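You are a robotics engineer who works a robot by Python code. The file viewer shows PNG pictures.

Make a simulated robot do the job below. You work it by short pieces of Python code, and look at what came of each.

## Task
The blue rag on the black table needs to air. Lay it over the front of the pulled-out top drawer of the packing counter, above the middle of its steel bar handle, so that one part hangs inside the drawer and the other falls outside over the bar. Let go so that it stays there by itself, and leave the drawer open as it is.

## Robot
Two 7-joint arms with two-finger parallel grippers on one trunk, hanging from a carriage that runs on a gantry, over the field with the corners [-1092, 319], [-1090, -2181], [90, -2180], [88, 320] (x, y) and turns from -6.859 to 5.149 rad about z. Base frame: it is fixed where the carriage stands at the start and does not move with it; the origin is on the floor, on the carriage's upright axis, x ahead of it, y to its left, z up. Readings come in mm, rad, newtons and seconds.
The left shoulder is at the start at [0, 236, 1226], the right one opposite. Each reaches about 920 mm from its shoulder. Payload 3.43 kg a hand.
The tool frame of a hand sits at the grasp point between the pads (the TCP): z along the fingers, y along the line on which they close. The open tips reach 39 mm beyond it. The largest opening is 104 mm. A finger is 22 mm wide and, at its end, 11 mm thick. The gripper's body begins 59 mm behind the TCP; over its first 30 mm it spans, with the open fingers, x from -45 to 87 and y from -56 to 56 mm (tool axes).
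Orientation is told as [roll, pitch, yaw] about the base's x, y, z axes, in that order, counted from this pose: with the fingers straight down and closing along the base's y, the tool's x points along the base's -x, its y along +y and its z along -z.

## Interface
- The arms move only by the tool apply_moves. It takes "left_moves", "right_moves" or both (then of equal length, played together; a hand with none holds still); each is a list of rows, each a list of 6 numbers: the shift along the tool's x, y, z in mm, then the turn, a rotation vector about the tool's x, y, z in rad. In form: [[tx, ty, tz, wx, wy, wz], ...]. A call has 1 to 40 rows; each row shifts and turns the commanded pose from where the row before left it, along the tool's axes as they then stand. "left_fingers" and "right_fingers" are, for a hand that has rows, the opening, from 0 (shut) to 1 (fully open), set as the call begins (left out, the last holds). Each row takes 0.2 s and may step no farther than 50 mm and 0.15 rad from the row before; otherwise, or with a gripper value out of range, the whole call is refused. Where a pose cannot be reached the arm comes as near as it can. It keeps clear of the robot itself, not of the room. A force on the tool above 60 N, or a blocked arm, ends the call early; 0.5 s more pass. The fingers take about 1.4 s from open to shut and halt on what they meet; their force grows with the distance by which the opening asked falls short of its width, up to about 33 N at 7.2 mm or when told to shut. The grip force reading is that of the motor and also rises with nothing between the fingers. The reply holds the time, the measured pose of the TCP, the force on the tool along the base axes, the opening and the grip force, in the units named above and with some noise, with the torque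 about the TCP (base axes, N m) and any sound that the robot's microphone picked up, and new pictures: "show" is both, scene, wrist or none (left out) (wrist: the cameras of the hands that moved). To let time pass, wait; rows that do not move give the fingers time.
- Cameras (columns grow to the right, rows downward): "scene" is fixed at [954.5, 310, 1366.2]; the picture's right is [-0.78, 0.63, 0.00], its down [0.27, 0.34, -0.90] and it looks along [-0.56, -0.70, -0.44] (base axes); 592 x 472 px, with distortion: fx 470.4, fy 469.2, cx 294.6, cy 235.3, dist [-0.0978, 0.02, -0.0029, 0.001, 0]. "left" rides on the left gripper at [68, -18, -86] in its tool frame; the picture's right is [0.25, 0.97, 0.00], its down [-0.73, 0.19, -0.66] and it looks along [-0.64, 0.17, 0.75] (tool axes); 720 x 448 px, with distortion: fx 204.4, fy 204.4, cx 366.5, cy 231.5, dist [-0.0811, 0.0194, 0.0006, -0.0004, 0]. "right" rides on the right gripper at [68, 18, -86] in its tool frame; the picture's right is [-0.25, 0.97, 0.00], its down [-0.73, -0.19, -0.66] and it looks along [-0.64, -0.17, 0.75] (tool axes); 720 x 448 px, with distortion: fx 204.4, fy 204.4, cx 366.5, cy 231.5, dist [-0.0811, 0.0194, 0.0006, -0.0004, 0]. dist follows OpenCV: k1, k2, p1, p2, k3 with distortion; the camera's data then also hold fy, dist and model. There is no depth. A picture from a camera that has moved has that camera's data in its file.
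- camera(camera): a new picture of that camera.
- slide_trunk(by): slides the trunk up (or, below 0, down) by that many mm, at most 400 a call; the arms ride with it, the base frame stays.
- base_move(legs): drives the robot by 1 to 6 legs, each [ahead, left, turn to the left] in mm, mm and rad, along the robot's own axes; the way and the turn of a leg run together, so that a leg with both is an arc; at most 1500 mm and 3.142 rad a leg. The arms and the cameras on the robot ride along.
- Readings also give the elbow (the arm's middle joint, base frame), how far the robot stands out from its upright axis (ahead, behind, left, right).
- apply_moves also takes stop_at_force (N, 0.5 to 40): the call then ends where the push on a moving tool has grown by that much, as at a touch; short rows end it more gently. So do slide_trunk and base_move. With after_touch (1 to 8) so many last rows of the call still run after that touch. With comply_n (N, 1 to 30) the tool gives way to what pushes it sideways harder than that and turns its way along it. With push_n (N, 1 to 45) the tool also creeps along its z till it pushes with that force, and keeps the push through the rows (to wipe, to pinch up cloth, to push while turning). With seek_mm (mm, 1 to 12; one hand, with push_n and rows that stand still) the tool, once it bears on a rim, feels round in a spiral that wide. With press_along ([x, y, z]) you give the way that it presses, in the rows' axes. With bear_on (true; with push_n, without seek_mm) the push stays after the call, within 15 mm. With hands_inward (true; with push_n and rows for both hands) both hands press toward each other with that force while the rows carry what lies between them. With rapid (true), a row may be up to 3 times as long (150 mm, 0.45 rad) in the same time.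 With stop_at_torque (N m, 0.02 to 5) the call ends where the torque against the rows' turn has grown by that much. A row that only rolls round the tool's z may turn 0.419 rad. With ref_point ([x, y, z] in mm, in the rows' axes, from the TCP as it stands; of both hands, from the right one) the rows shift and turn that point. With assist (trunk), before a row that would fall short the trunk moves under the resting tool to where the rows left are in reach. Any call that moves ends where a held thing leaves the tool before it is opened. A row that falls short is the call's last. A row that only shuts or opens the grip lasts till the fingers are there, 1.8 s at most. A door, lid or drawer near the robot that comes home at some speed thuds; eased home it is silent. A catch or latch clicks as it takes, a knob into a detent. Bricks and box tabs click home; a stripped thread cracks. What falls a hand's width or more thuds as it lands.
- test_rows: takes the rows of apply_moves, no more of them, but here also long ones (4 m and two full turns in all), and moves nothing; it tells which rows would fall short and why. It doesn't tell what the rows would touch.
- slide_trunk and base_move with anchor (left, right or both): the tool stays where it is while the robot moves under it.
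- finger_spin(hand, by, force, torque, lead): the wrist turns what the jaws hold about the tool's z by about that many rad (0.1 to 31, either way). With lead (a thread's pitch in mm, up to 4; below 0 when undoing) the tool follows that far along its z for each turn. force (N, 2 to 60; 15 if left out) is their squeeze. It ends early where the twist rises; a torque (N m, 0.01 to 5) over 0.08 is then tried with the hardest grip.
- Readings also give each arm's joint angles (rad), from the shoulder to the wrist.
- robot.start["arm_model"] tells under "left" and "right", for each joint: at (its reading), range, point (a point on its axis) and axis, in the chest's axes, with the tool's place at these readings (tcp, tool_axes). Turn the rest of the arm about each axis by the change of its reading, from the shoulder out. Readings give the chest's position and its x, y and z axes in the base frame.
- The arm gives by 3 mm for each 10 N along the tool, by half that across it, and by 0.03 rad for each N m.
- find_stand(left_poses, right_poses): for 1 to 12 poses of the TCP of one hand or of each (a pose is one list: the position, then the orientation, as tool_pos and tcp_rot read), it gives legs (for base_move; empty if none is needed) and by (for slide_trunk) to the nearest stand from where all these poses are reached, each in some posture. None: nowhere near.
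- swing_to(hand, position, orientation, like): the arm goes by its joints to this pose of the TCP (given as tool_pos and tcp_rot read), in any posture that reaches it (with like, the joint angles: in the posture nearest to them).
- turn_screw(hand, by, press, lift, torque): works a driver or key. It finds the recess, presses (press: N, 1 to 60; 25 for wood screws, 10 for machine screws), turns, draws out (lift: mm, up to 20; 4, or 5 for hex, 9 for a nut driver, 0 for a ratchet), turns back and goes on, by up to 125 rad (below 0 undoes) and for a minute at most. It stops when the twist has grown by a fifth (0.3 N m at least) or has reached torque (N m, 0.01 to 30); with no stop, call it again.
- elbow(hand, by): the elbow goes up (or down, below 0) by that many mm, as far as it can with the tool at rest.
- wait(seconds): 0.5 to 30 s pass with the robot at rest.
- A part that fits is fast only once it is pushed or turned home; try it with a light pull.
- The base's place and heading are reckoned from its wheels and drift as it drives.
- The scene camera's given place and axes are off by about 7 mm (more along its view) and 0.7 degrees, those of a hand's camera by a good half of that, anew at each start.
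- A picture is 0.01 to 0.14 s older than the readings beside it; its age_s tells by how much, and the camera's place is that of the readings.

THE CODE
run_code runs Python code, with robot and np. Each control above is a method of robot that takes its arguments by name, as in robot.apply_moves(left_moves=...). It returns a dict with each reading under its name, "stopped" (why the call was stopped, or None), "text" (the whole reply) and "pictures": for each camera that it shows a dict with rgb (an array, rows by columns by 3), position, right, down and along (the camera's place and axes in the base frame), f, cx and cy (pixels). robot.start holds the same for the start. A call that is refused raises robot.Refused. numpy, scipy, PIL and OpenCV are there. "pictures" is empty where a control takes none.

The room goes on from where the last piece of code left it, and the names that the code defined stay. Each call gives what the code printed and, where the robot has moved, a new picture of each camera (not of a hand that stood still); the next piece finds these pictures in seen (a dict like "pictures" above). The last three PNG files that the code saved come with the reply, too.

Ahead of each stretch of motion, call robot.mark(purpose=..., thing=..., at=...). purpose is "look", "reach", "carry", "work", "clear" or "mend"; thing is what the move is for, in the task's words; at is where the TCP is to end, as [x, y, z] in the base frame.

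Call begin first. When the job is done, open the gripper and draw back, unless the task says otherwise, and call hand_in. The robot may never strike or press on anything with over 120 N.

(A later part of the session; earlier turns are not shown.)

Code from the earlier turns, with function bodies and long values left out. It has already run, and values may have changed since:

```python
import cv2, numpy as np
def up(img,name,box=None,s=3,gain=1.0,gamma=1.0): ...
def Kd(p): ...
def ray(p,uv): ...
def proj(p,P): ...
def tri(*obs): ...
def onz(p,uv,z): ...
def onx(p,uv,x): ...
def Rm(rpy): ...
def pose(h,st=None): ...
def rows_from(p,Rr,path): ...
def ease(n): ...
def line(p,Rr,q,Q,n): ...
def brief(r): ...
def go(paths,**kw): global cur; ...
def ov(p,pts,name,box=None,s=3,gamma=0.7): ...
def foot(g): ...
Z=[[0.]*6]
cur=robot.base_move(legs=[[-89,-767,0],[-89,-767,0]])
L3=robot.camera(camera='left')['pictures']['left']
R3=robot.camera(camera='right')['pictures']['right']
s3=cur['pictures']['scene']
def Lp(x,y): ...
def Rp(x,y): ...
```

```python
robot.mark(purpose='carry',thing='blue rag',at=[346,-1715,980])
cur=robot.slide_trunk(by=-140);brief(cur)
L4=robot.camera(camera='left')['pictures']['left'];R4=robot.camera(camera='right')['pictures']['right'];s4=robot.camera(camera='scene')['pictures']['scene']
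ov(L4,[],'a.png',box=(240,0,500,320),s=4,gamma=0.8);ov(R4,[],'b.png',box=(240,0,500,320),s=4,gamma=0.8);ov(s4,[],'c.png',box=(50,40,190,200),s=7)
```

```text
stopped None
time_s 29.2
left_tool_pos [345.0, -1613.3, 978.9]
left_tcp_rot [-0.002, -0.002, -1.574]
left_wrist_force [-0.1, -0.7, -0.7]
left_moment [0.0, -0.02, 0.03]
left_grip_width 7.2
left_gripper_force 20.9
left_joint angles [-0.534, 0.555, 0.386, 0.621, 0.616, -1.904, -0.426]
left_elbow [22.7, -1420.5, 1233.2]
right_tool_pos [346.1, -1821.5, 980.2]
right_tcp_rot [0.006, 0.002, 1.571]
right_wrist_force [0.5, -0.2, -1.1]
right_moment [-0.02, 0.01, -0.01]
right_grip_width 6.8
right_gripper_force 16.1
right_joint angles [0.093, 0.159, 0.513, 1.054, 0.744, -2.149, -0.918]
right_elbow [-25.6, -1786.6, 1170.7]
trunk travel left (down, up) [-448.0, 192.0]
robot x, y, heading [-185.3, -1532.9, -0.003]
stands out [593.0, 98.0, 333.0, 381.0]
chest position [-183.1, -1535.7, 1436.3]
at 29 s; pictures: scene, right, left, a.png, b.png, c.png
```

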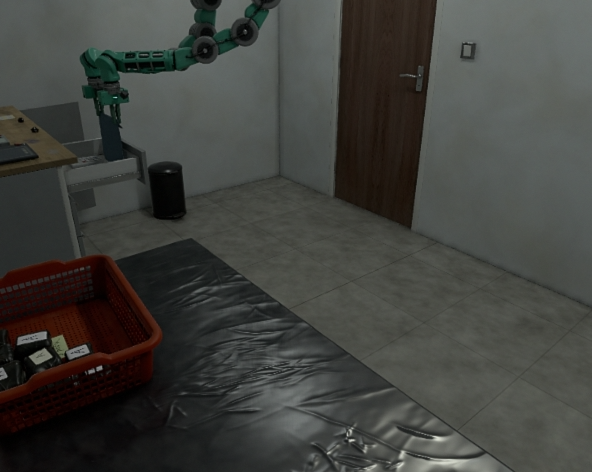

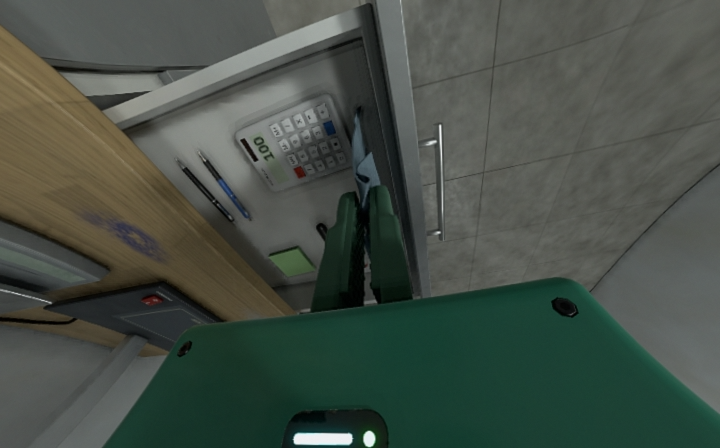

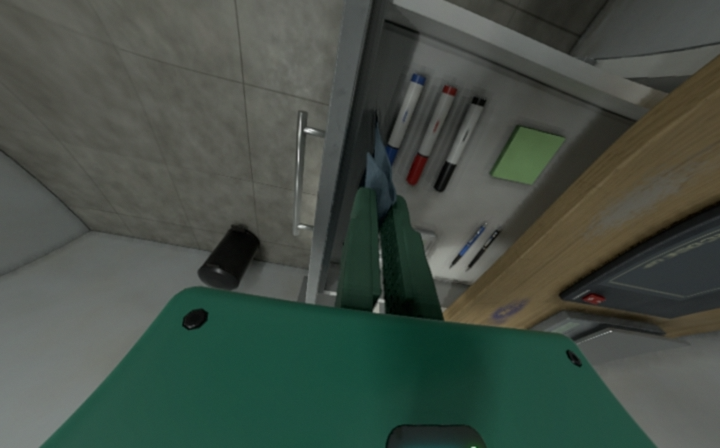

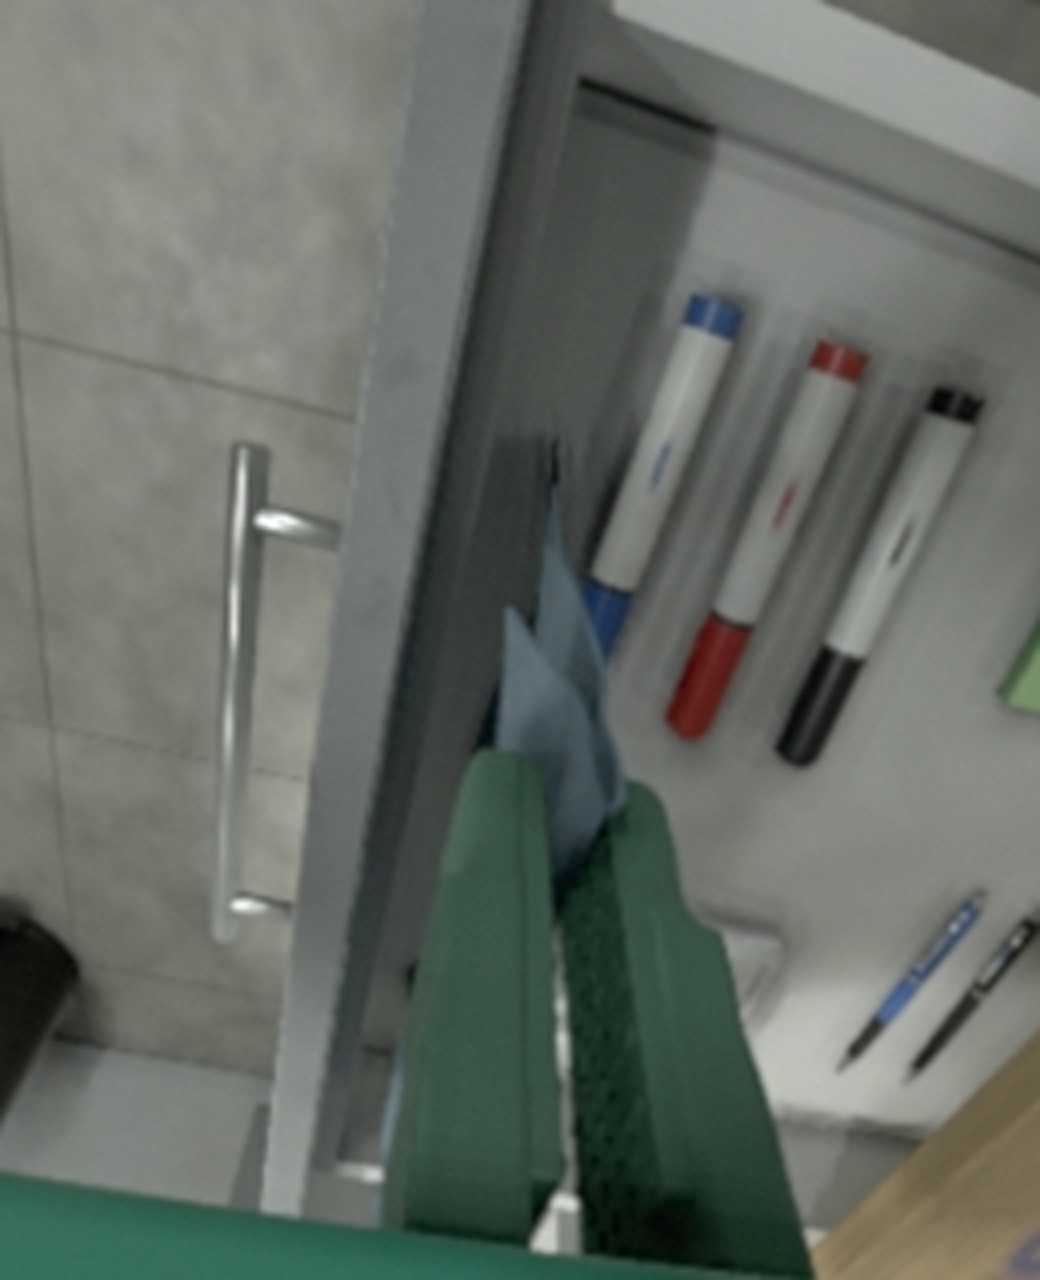

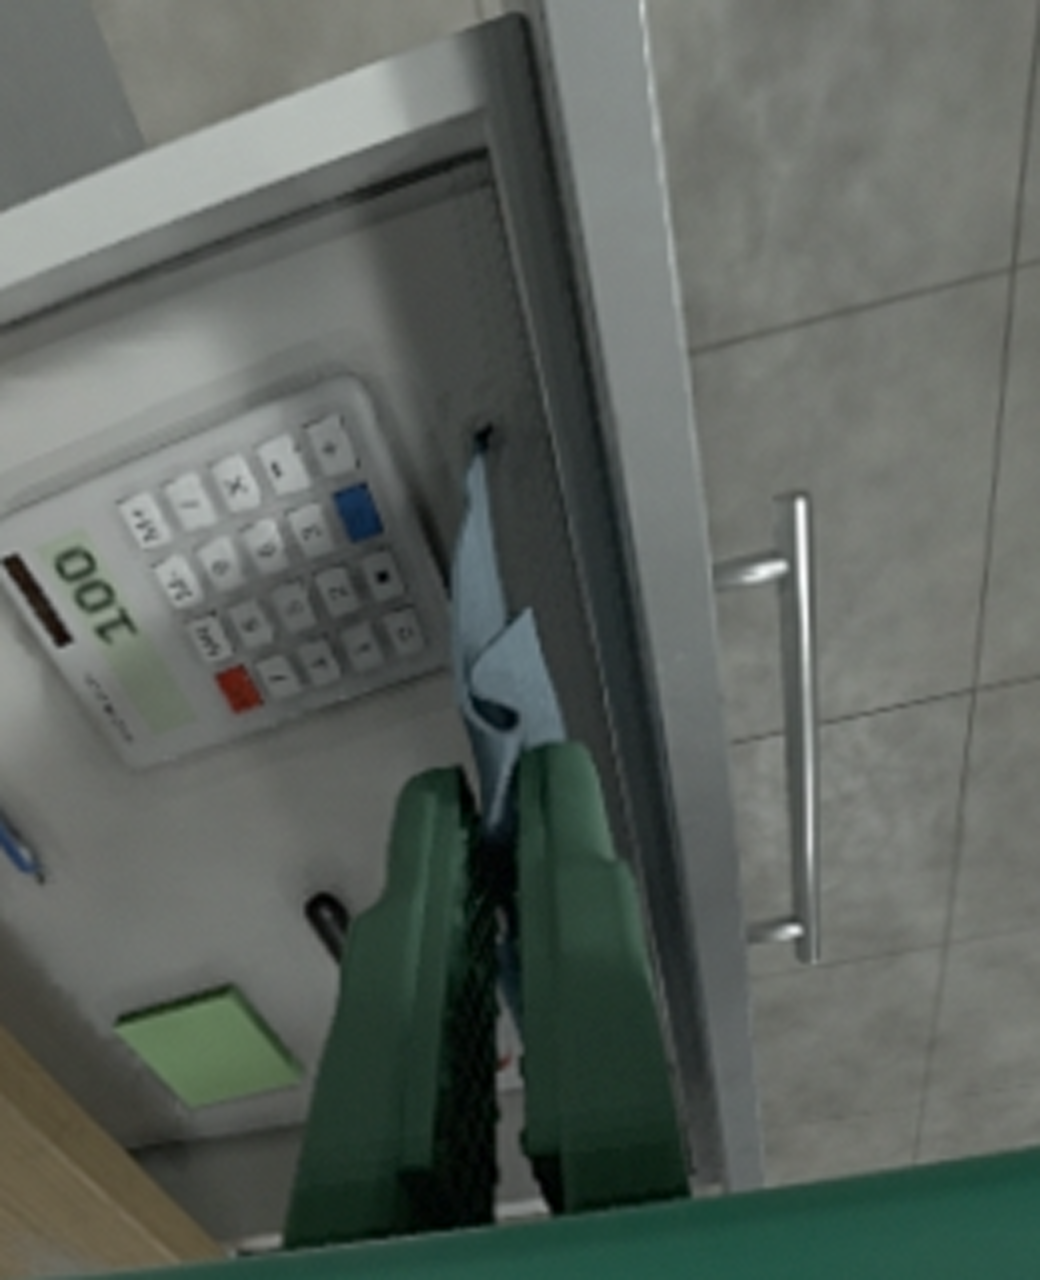

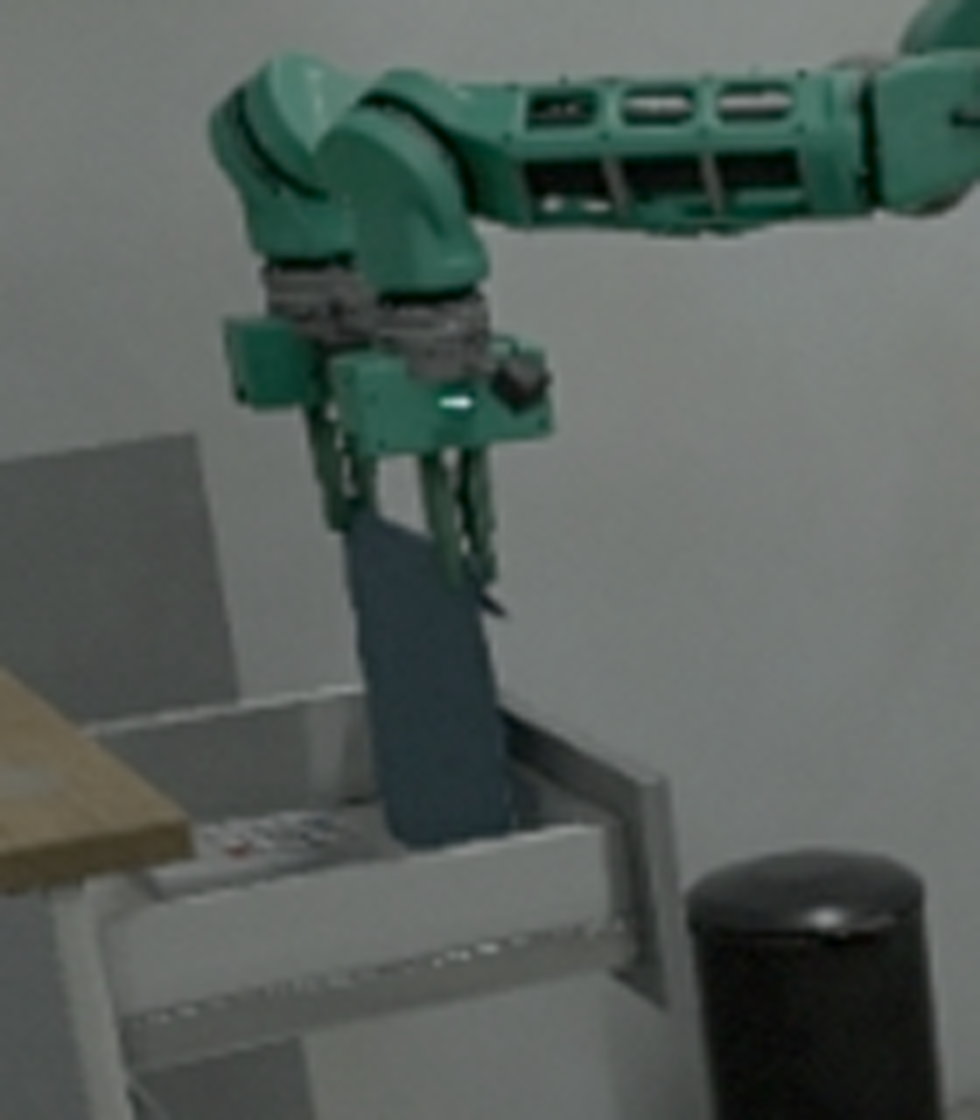

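```python
def q(x,y):return (240+x/4-.4,y/4-.4)
print('post +y',tri((L4,q(246,518)),(R4,q(810,930)),(L3,(323,108.5)),(R3,(424,191.5))), tri((L4,q(246,518)),(R4,q(810,930))))
print('post -y',tri((L4,q(224,905)),(R4,q(797,567)),(L3,(313,186)),(R3,(418,118))),tri((L4,q(224,905)),(R4,q(797,567))))
print('outer L',[onz(L4,q(*a),867) for a in[(415,5),(338,540),(290,910)]],'R',[onz(R4,q(*a),867) for a in[(643,5),(714,580),(748,935)]])
# fingertip path (x, z)
wp=np.array([[345.5,940],[322,937],[296,931],[274,915],[259,893],[252,868],[250,840.]])
from scipy.interpolate import CubicSpline
d=np.r_[0,np.cumsum(np.linalg.norm(np.diff(wp,axis=0),axis=1))];cs=CubicSpline(d/d[-1],wp)
def arc(h):
    p,Q=pose(h);out=[]
    for s in ease(16):
        x,z=cs(s);k=min(1,s/0.35);k=k*k*(3-2*k)
        out.append((np.array([x,p[1]+9*k,z+39]),Q))
    return out
paths={h:arc(h) for h in('left','right')}
print(robot.test_rows(**{h+'_moves':rows_from(*pose(h),pa) for h,pa in paths.items()})['text'])
```

```text
post +y (array([  262.6, -1628.3,   797. ]), [2.3, 4.8, 6.1, 3.2]) (array([  261.4, -1629.4,   797.6]), [3.4, 3.4])
post -y (array([  261.6, -1787.8,   798.9]), [3.2, 3.7, 5.0, 4.6]) (array([  261.4, -1789.2,   799.1]), [3.2, 3.2])
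outer L [array([  303. , -1515.7,   867. ]), array([  302.3, -1607.1,   867. ]), array([  301.5, -1723. ,   867. ])] R [array([  296.1, -1917.1,   867. ]), array([  295.6, -1816.1,   867. ]), array([  296.1, -1699.3,   867. ])]
every row is in reach
at 30 s; pictures: scene
```

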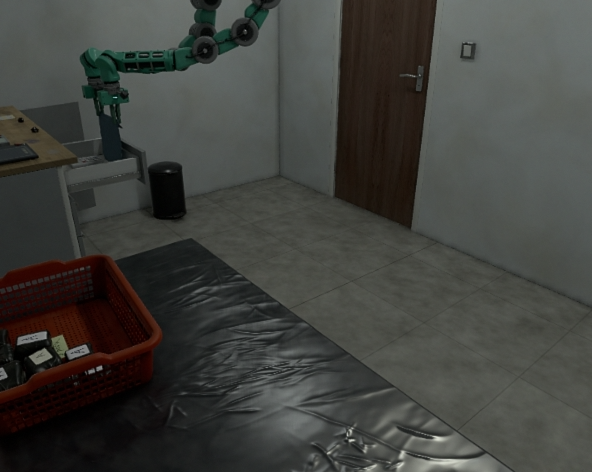

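```python
robot.mark(purpose='carry',thing='blue rag',at=[250,-1708,879])
go(paths)
def look(box=(220,0,520,320)):
    l=robot.camera(camera='left')['pictures']['left'];r=robot.camera(camera='right')['pictures']['right'];s=robot.camera(camera='scene')['pictures']['scene']
    ov(l,[],'a.png',box=box,s=4,gamma=0.8);ov(r,[],'b.png',box=box,s=4,gamma=0.8);ov(s,[],'c.png',box=(60,70,200,210),s=8)
    return l,r,s
L5,R5,s5=look()
```

```text
stopped None
time_s 33.8
left_tool_pos [249.4, -1603.3, 878.7]
left_tcp_rot [-0.004, -0.001, -1.575]
left_wrist_force [0.2, 0.2, -1.4]
left_moment [0.01, 0.01, 0.0]
left_grip_width 7.2
left_gripper_force 20.6
left_joint angles [-0.611, 0.197, 0.449, 0.817, 0.55, -1.768, -0.414]
left_elbow [-53.6, -1394.2, 1166.4]
right_tool_pos [251.2, -1812.3, 878.3]
right_tcp_rot [0.006, 0.002, 1.569]
right_wrist_force [1.2, -0.5, -1.0]
right_moment [0.0, 0.02, 0.0]
right_grip_width 6.8
right_gripper_force 15.4
right_joint angles [0.091, -0.152, 0.464, 1.25, 0.611, -1.904, -1.051]
right_elbow [-123.6, -1778.3, 1136.8]
left joints allow a turn about the tool's z of [2.618, -3.491]
right joints allow a turn about the tool's z of [4.014, -1.92]
trunk travel left (down, up) [-448.0, 192.0]
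robot x, y, heading [-185.3, -1532.9, -0.003]
stands out [496.0, 99.0, 335.0, 372.0]
chest position [-183.1, -1535.7, 1436.2]
at 34 s; pictures: scene, right, left, a.png, b.png, c.png
```

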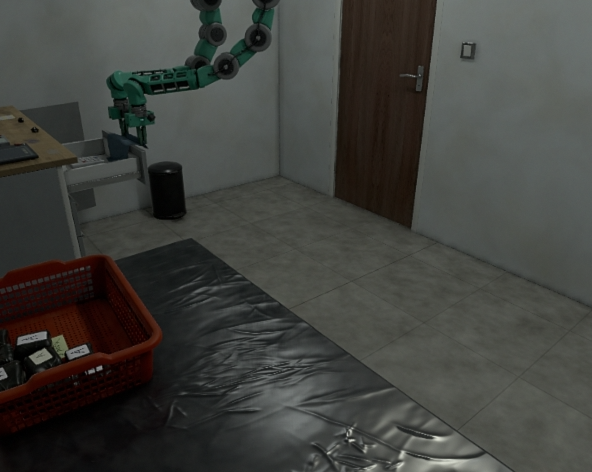

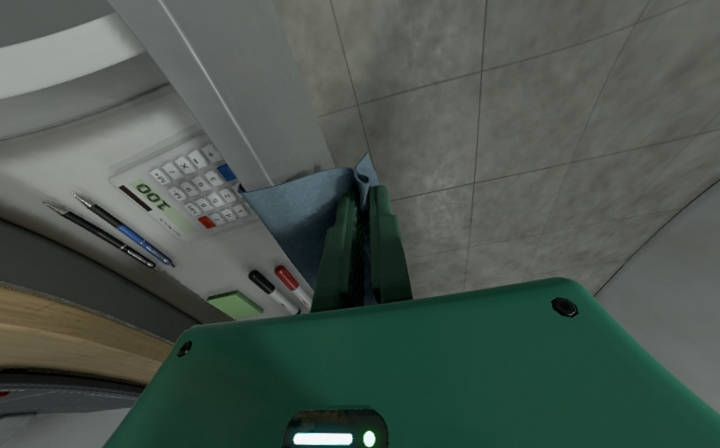

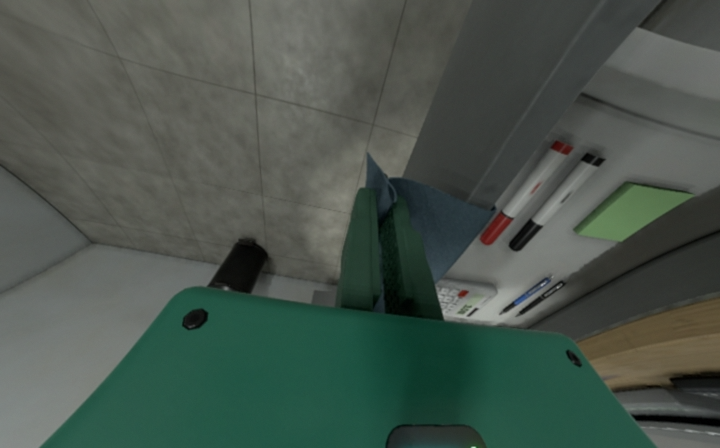

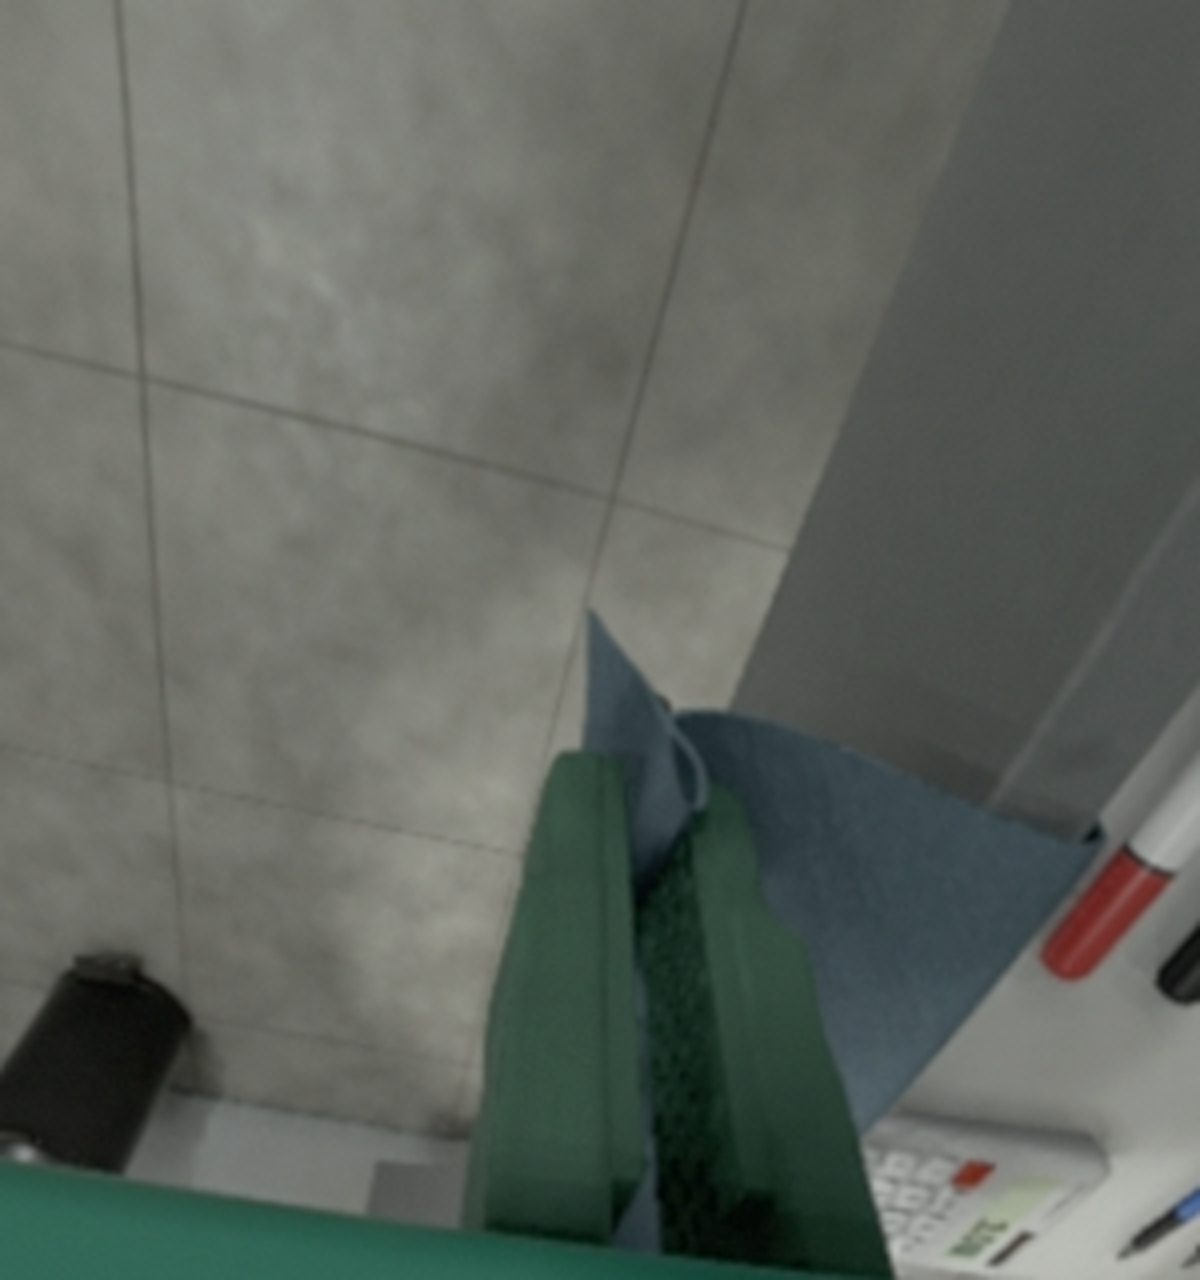

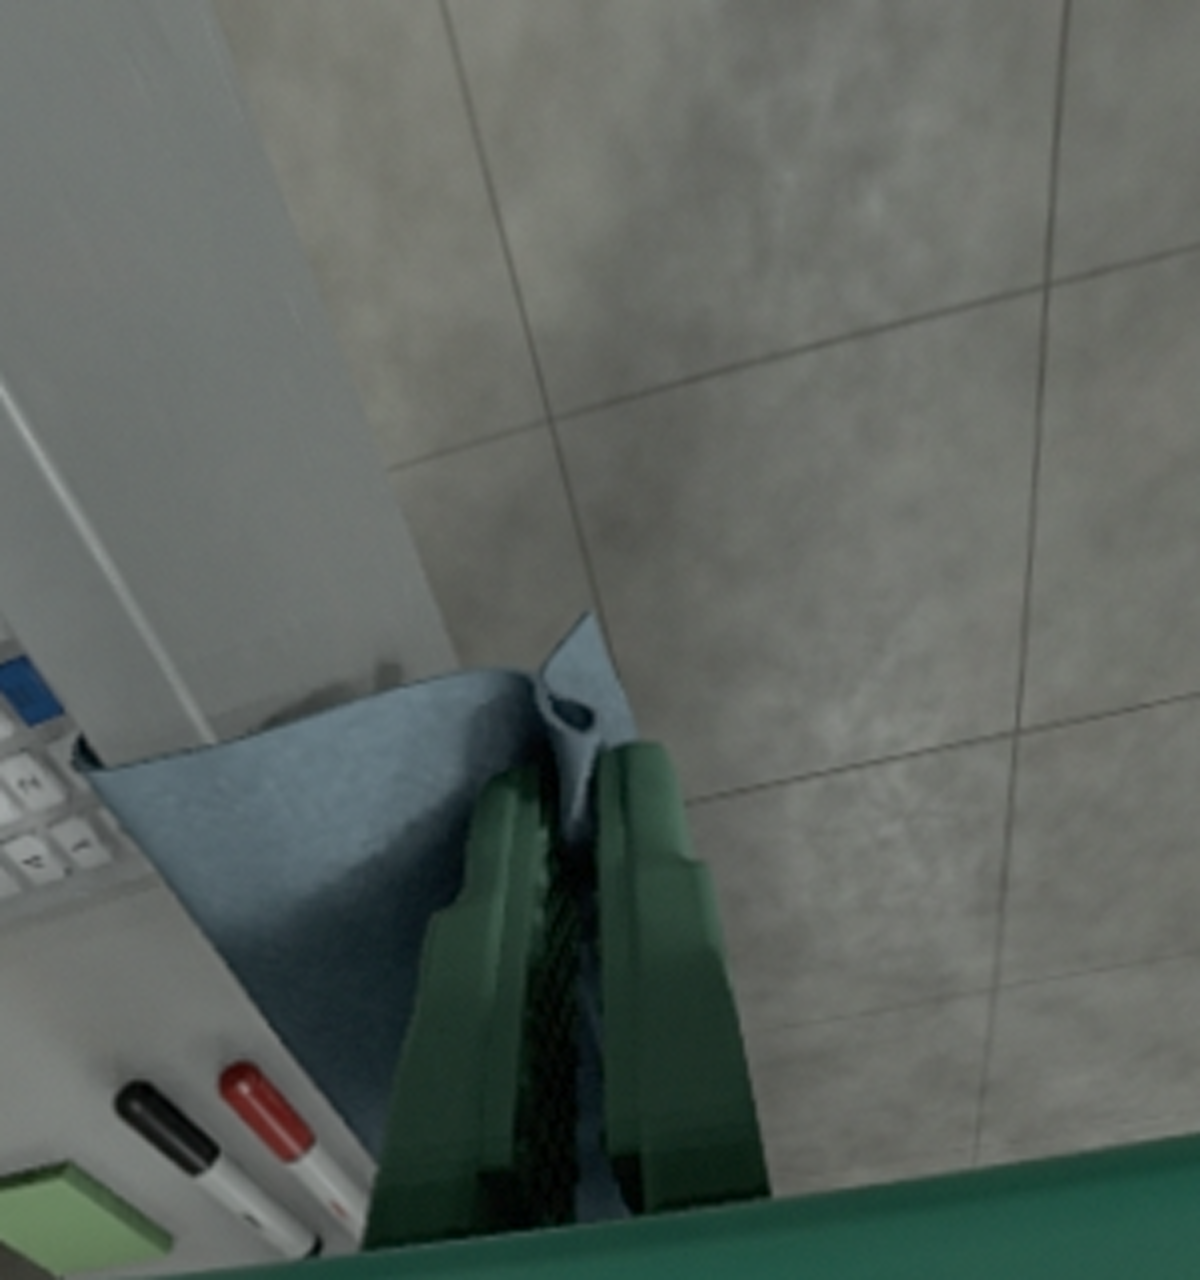

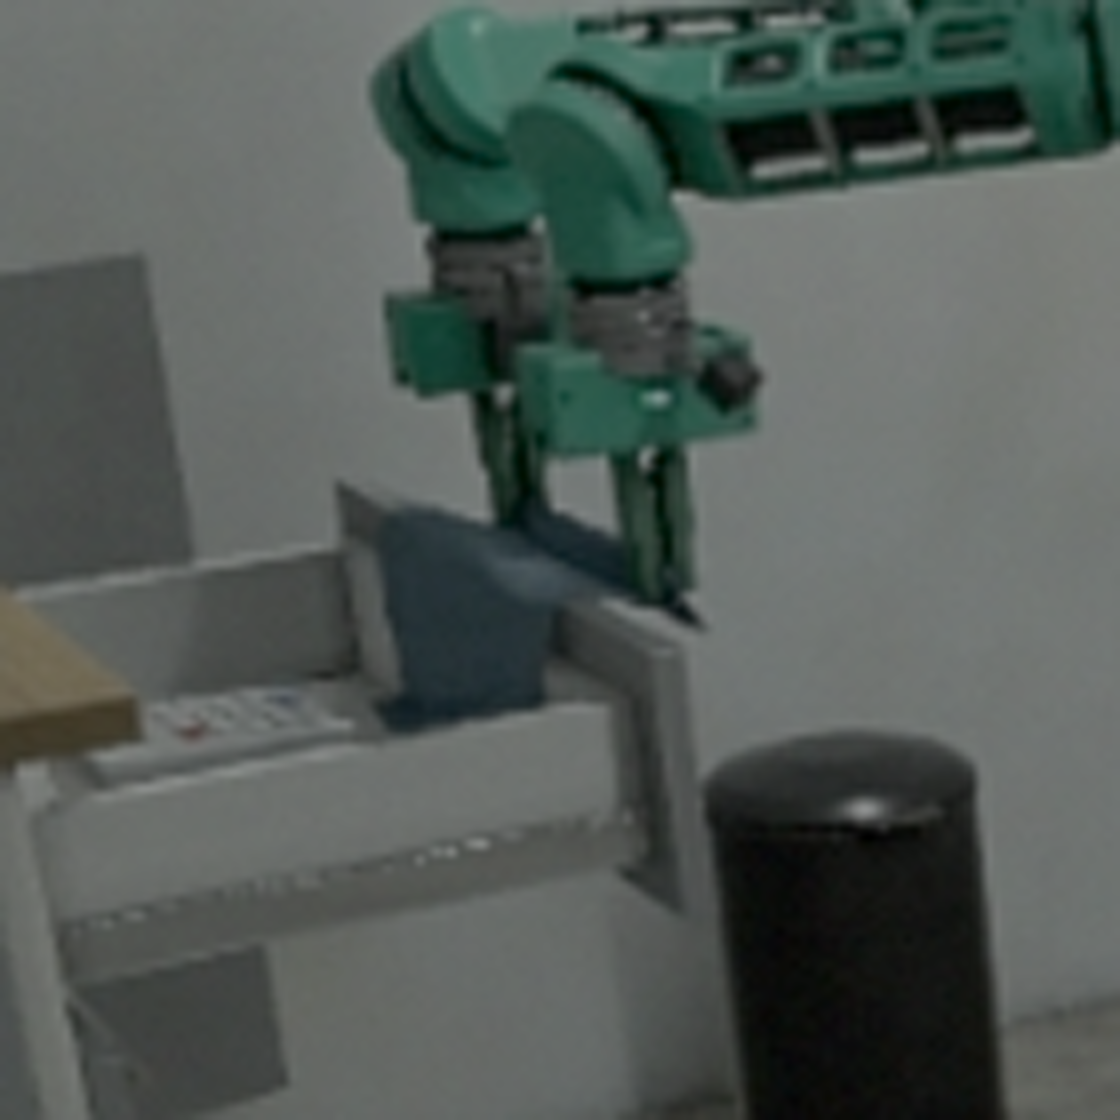

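```python
def q(x,y):return (220+x/4-.4,y/4-.4)
def ony(p,uv,y):
    o,v=ray(p,uv);return (o+v*(y-o[1])/v[1]).round(1)
def sq(x,y):return (60+x/8-.44,70+y/8-.44)
print('outer top L',[onz(L5,q(*a),867) for a in[(1195,490),(995,800)]],'R',[onz(R5,q(*a),867) for a in[(3,392),(213,738)]])
print('rag edges on rim',onz(L5,q(990,808),869),onz(R5,q(215,743),869))
print('scene inner corner',ony(s5,sq(378,708),-1850),ony(s5,sq(400,690),-1850),'top',ony(s5,sq(385,515),-1850))
print('lip',tri((L5,q(590,607)),(s5,sq(708,630))))
ov(L5,[[262,y,798] for y in range(-1808,-1600,20)],'a.png',box=(220,0,520,320),s=3)
ov(R5,[[262,y,798] for y in range(-1808,-1600,20)],'b.png',box=(220,0,520,320),s=3)
```

```text
outer top L [array([  303.9, -1537.1,   867. ]), array([  304.1, -1580.2,   867. ])] R [array([  295.8, -1885.7,   867. ]), array([  295.4, -1842.9,   867. ])]
rag edges on rim [  302.7 -1580.7   869. ] [  294.3 -1842.9   869. ]
scene inner corner [  334.4 -1850.    758.4] [  320.1 -1850.    766.4] top [  312.5 -1850.    867.8]
lip (array([  239.4, -1574.5,   845.3]), [3.9, 3.9])
at 34 s; pictures: a.png, b.png
```

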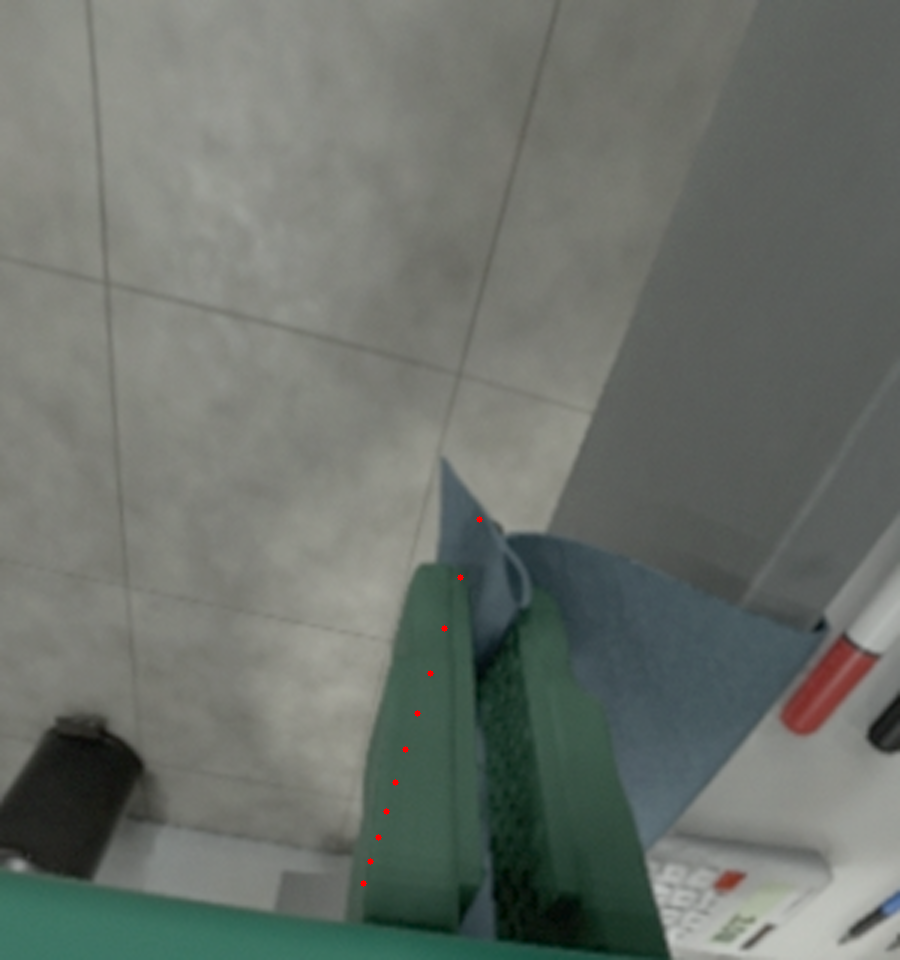

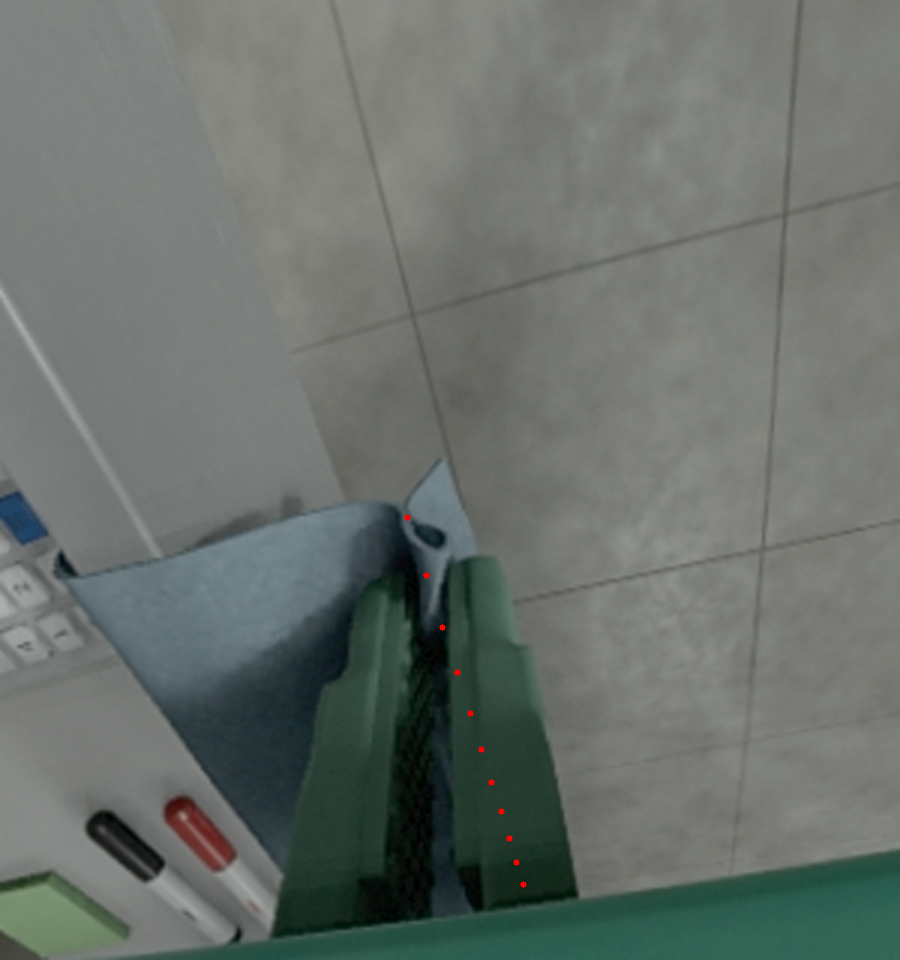

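```python
robot.mark(purpose='carry',thing='blue rag',at=[247,-1708,867])
go({h:line(*pose(h),pose(h)[0]+[-3,0,-12],pose(h)[1],3) for h in('left','right')})
robot.mark(purpose='clear',thing='blue rag',at=[247,-1708,867])
cur=robot.apply_moves(left_moves=Z*4,right_moves=Z*4,left_fingers=0.35,right_fingers=0.35);brief(cur)
L6,R6,s6=look()
```

```text
stopped None
time_s 34.9
left_tool_pos [245.5, -1604.5, 866.3]
left_tcp_rot [-0.003, 0.0, -1.571]
left_wrist_force [0.0, -0.4, -0.2]
left_moment [0.01, -0.01, 0.02]
left_grip_width 7.2
left_gripper_force 21.4
left_joint angles [-0.614, 0.201, 0.429, 0.806, 0.534, -1.73, -0.426]
left_elbow [-52.2, -1390.6, 1169.6]
right_tool_pos [246.6, -1812.3, 866.6]
right_tcp_rot [0.006, 0.002, 1.569]
right_wrist_force [-0.2, 0.3, -0.4]
right_moment [-0.01, 0.0, -0.03]
right_grip_width 6.8
right_gripper_force 16.0
right_joint angles [0.093, -0.15, 0.445, 1.237, 0.592, -1.866, -1.07]
right_elbow [-123.9, -1777.1, 1132.2]
left joints allow a turn about the tool's z of [2.618, -3.491]
right joints allow a turn about the tool's z of [4.014, -1.92]
trunk travel left (down, up) [-448.0, 192.0]
robot x, y, heading [-185.3, -1532.9, -0.003]
stands out [492.0, 99.0, 335.0, 372.0]
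chest position [-183.1, -1535.6, 1436.2]
stopped None
time_s 36.5
left_tool_pos [245.5, -1604.6, 866.3]
left_tcp_rot [-0.003, 0.0, -1.571]
left_wrist_force [-0.2, -0.1, 0.3]
left_mean force [-0.26, -0.04, -0.27]
left_moment [-0.02, 0.03, 0.02]
left_grip_width 36.0
left_gripper_force 0.1
left_joint angles [-0.614, 0.201, 0.429, 0.806, 0.534, -1.73, -0.426]
left_elbow [-52.2, -1390.6, 1169.6]
right_tool_pos [246.7, -1812.4, 866.7]
right_tcp_rot [0.006, 0.002, 1.569]
right_wrist_force [-0.1, -0.1, 0.4]
right_mean force [0.0, 0.1, -0.14]
right_moment [-0.02, 0.03, 0.01]
right_grip_width 36.7
right_gripper_force 0.0
right_joint angles [0.093, -0.15, 0.445, 1.237, 0.59, -1.866, -1.07]
right_elbow [-123.9, -1777.1, 1132.2]
left joints allow a turn about the tool's z of [2.618, -3.491]
right joints allow a turn about the tool's z of [4.014, -1.92]
trunk travel left (down, up) [-448.0, 192.0]
robot x, y, heading [-185.3, -1532.9, -0.003]
stands out [492.0, 99.0, 335.0, 372.0]
chest position [-183.1, -1535.7, 1436.2]
at 37 s; pictures: scene, right, left, a.png, b.png, c.png
```

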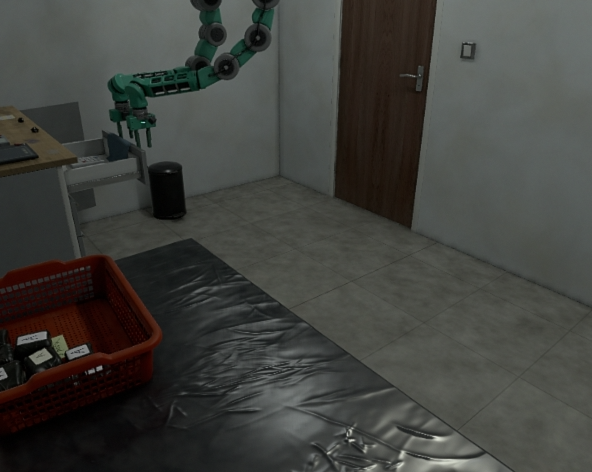

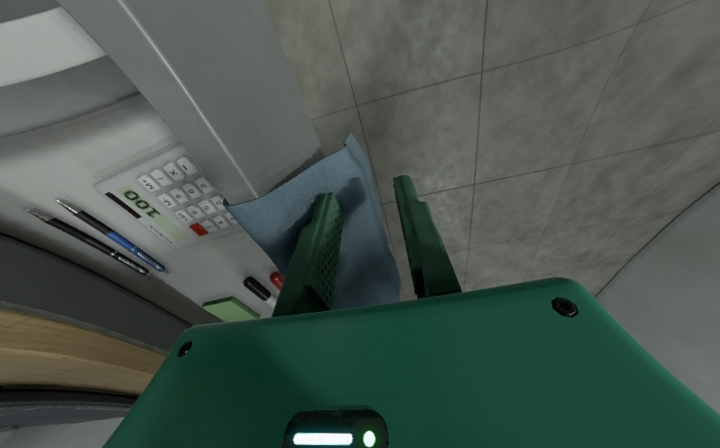

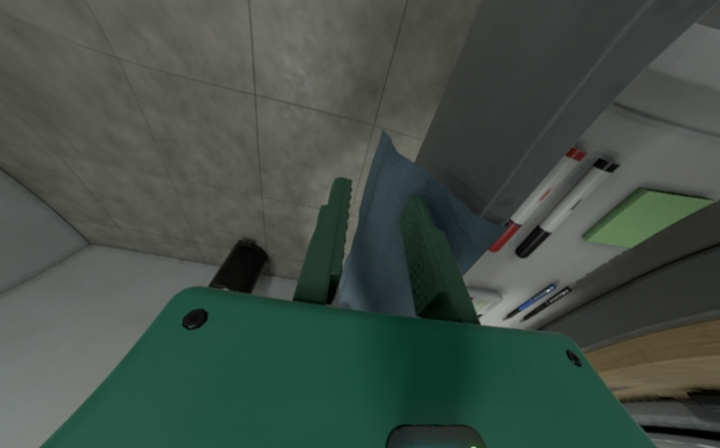

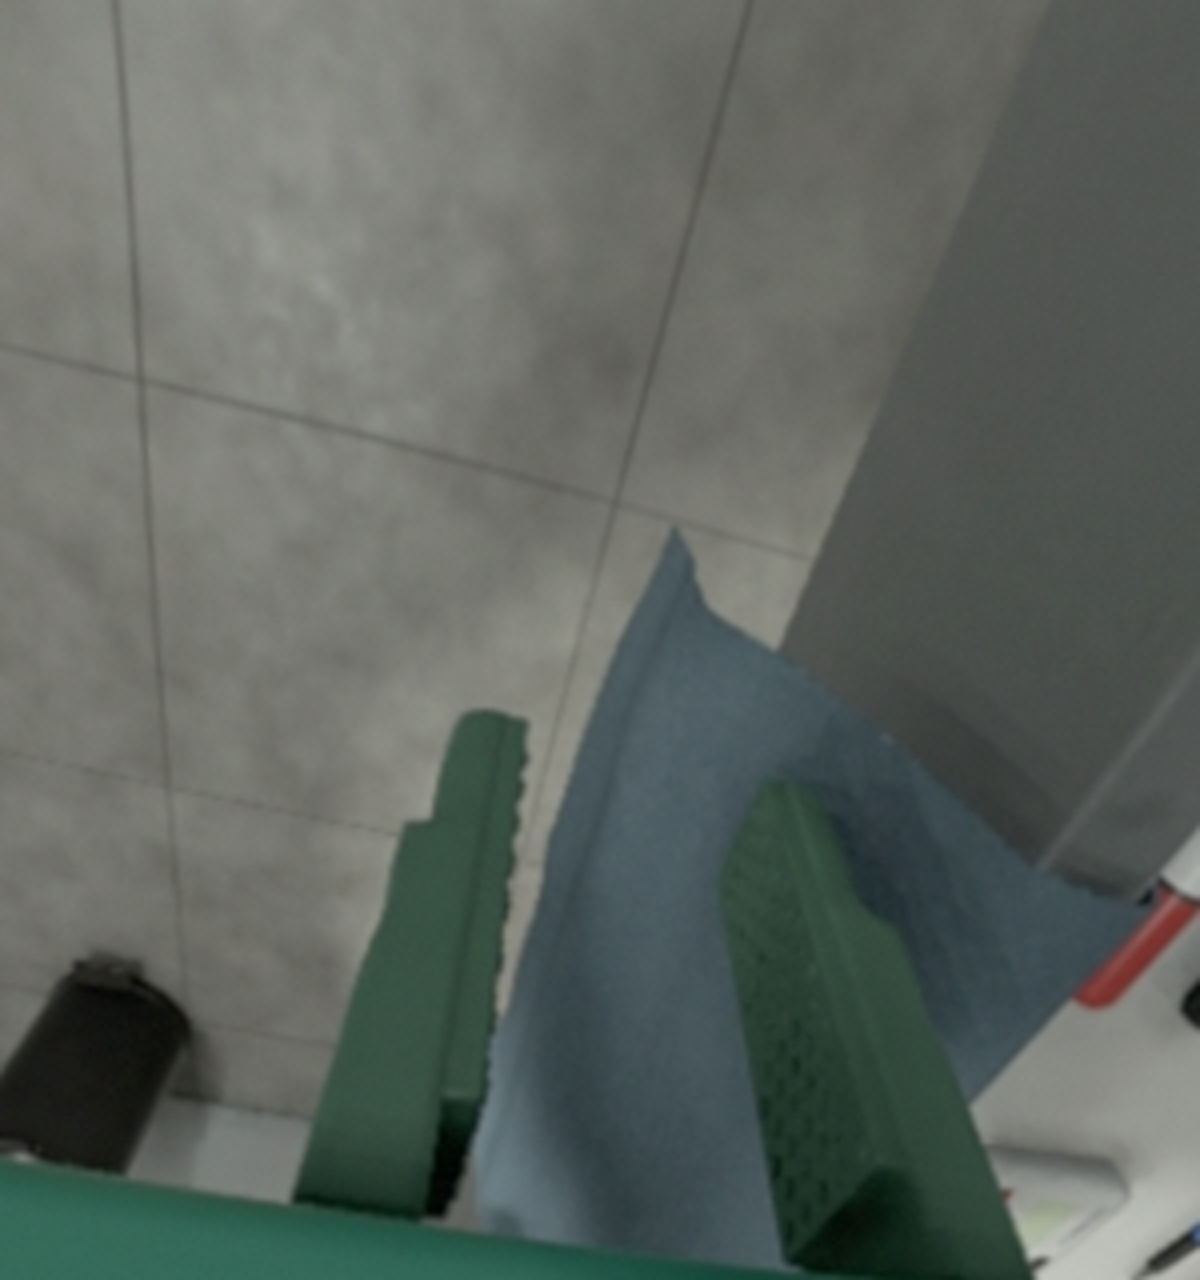

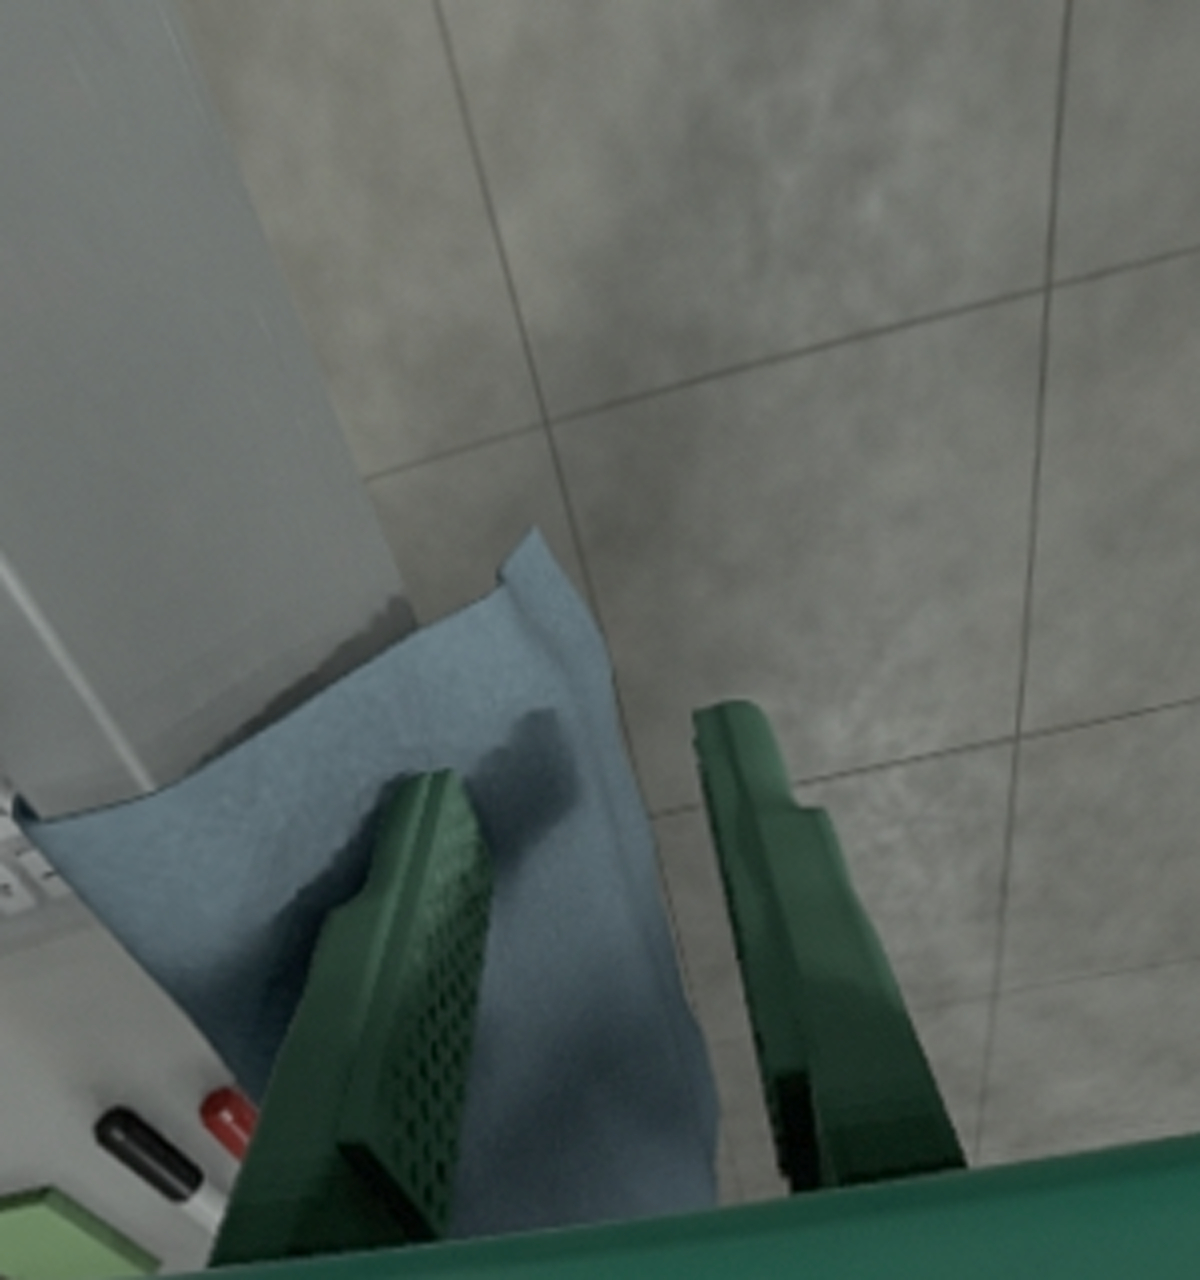

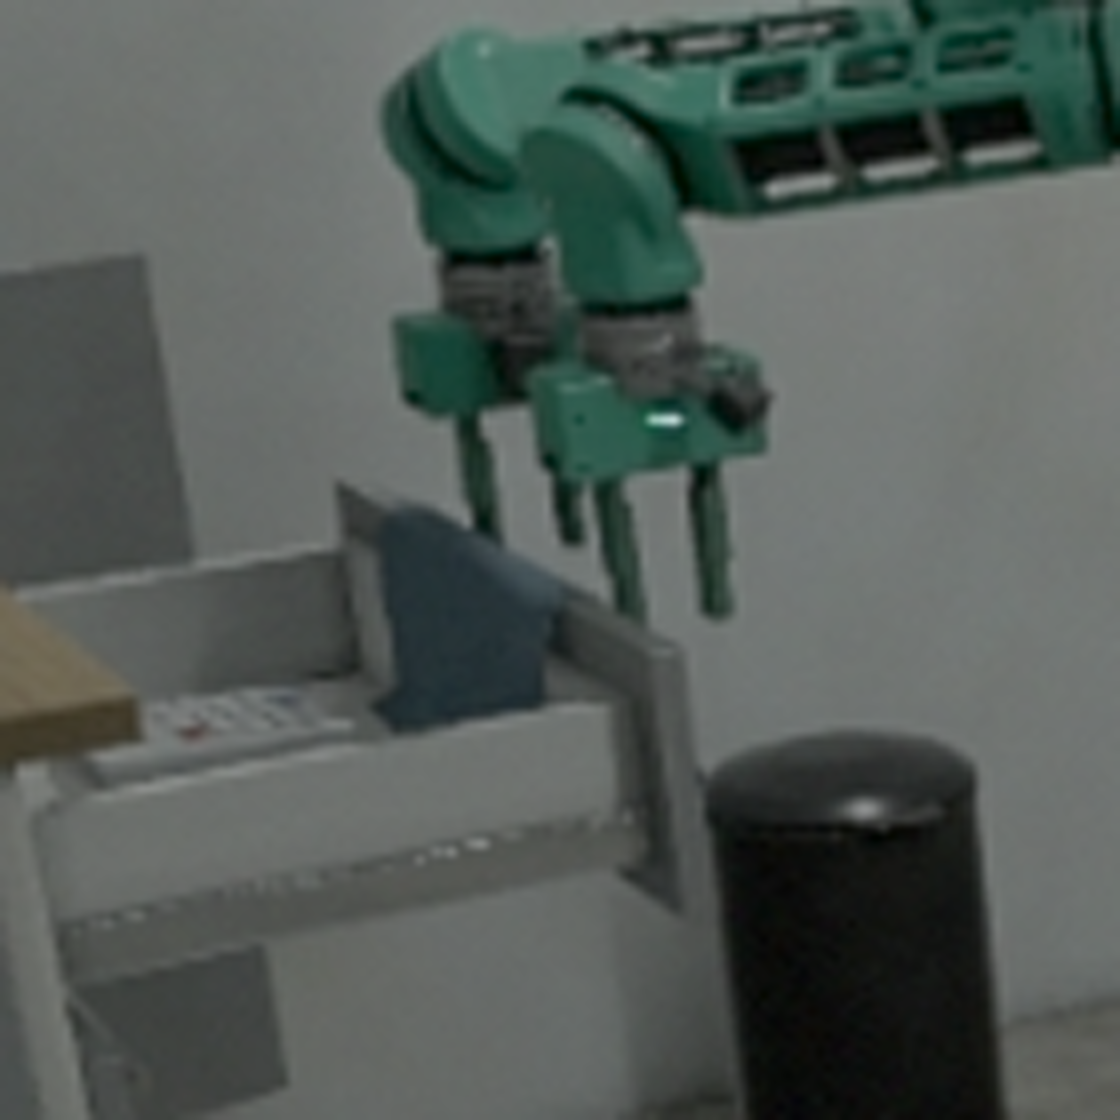

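```python
robot.mark(purpose='clear',thing='blue rag',at=[125,-1708,965])
def back(h):
    p,Q=pose(h);t=np.arange(1,8)/7;s=0.5*ease(7)+0.5*np.sin(t*np.pi/2)
    return [(p+np.array([-121,0,98])*k,Q) for k in s]
go({h:back(h) for h in('left','right')},left_fingers=1,right_fingers=1)
L7,R7,s7=look(box=(150,0,650,340))
```

```text
stopped None
time_s 38.5
left_tool_pos [126.9, -1604.2, 966.2]
left_tcp_rot [-0.005, 0.002, -1.571]
left_wrist_force [-0.2, 0.8, -0.4]
left_moment [0.0, 0.03, 0.05]
left_grip_width 103.7
left_gripper_force 0.1
left_joint angles [-0.777, -0.326, 0.81, 1.246, 0.752, -2.155, -0.044]
left_elbow [-143.2, -1340.4, 1160.0]
right_tool_pos [127.1, -1812.9, 963.9]
right_tcp_rot [0.006, 0.002, 1.569]
right_wrist_force [0.2, 0.5, 0.6]
right_moment [0.0, -0.02, -0.03]
right_grip_width 104.0
right_gripper_force 0.0
right_joint angles [0.129, -0.672, 0.672, 1.752, 0.77, -2.192, -0.929]
right_elbow [-246.2, -1764.9, 1146.9]
left joints allow a turn about the tool's z of [2.967, -3.142]
right joints allow a turn about the tool's z of [4.014, -2.094]
trunk travel left (down, up) [-448.0, 192.0]
robot x, y, heading [-185.3, -1532.9, -0.003]
stands out [377.0, 179.0, 359.0, 373.0]
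chest position [-183.0, -1535.7, 1436.2]
at 39 s; pictures: scene, right, left, a.png, b.png, c.png
```

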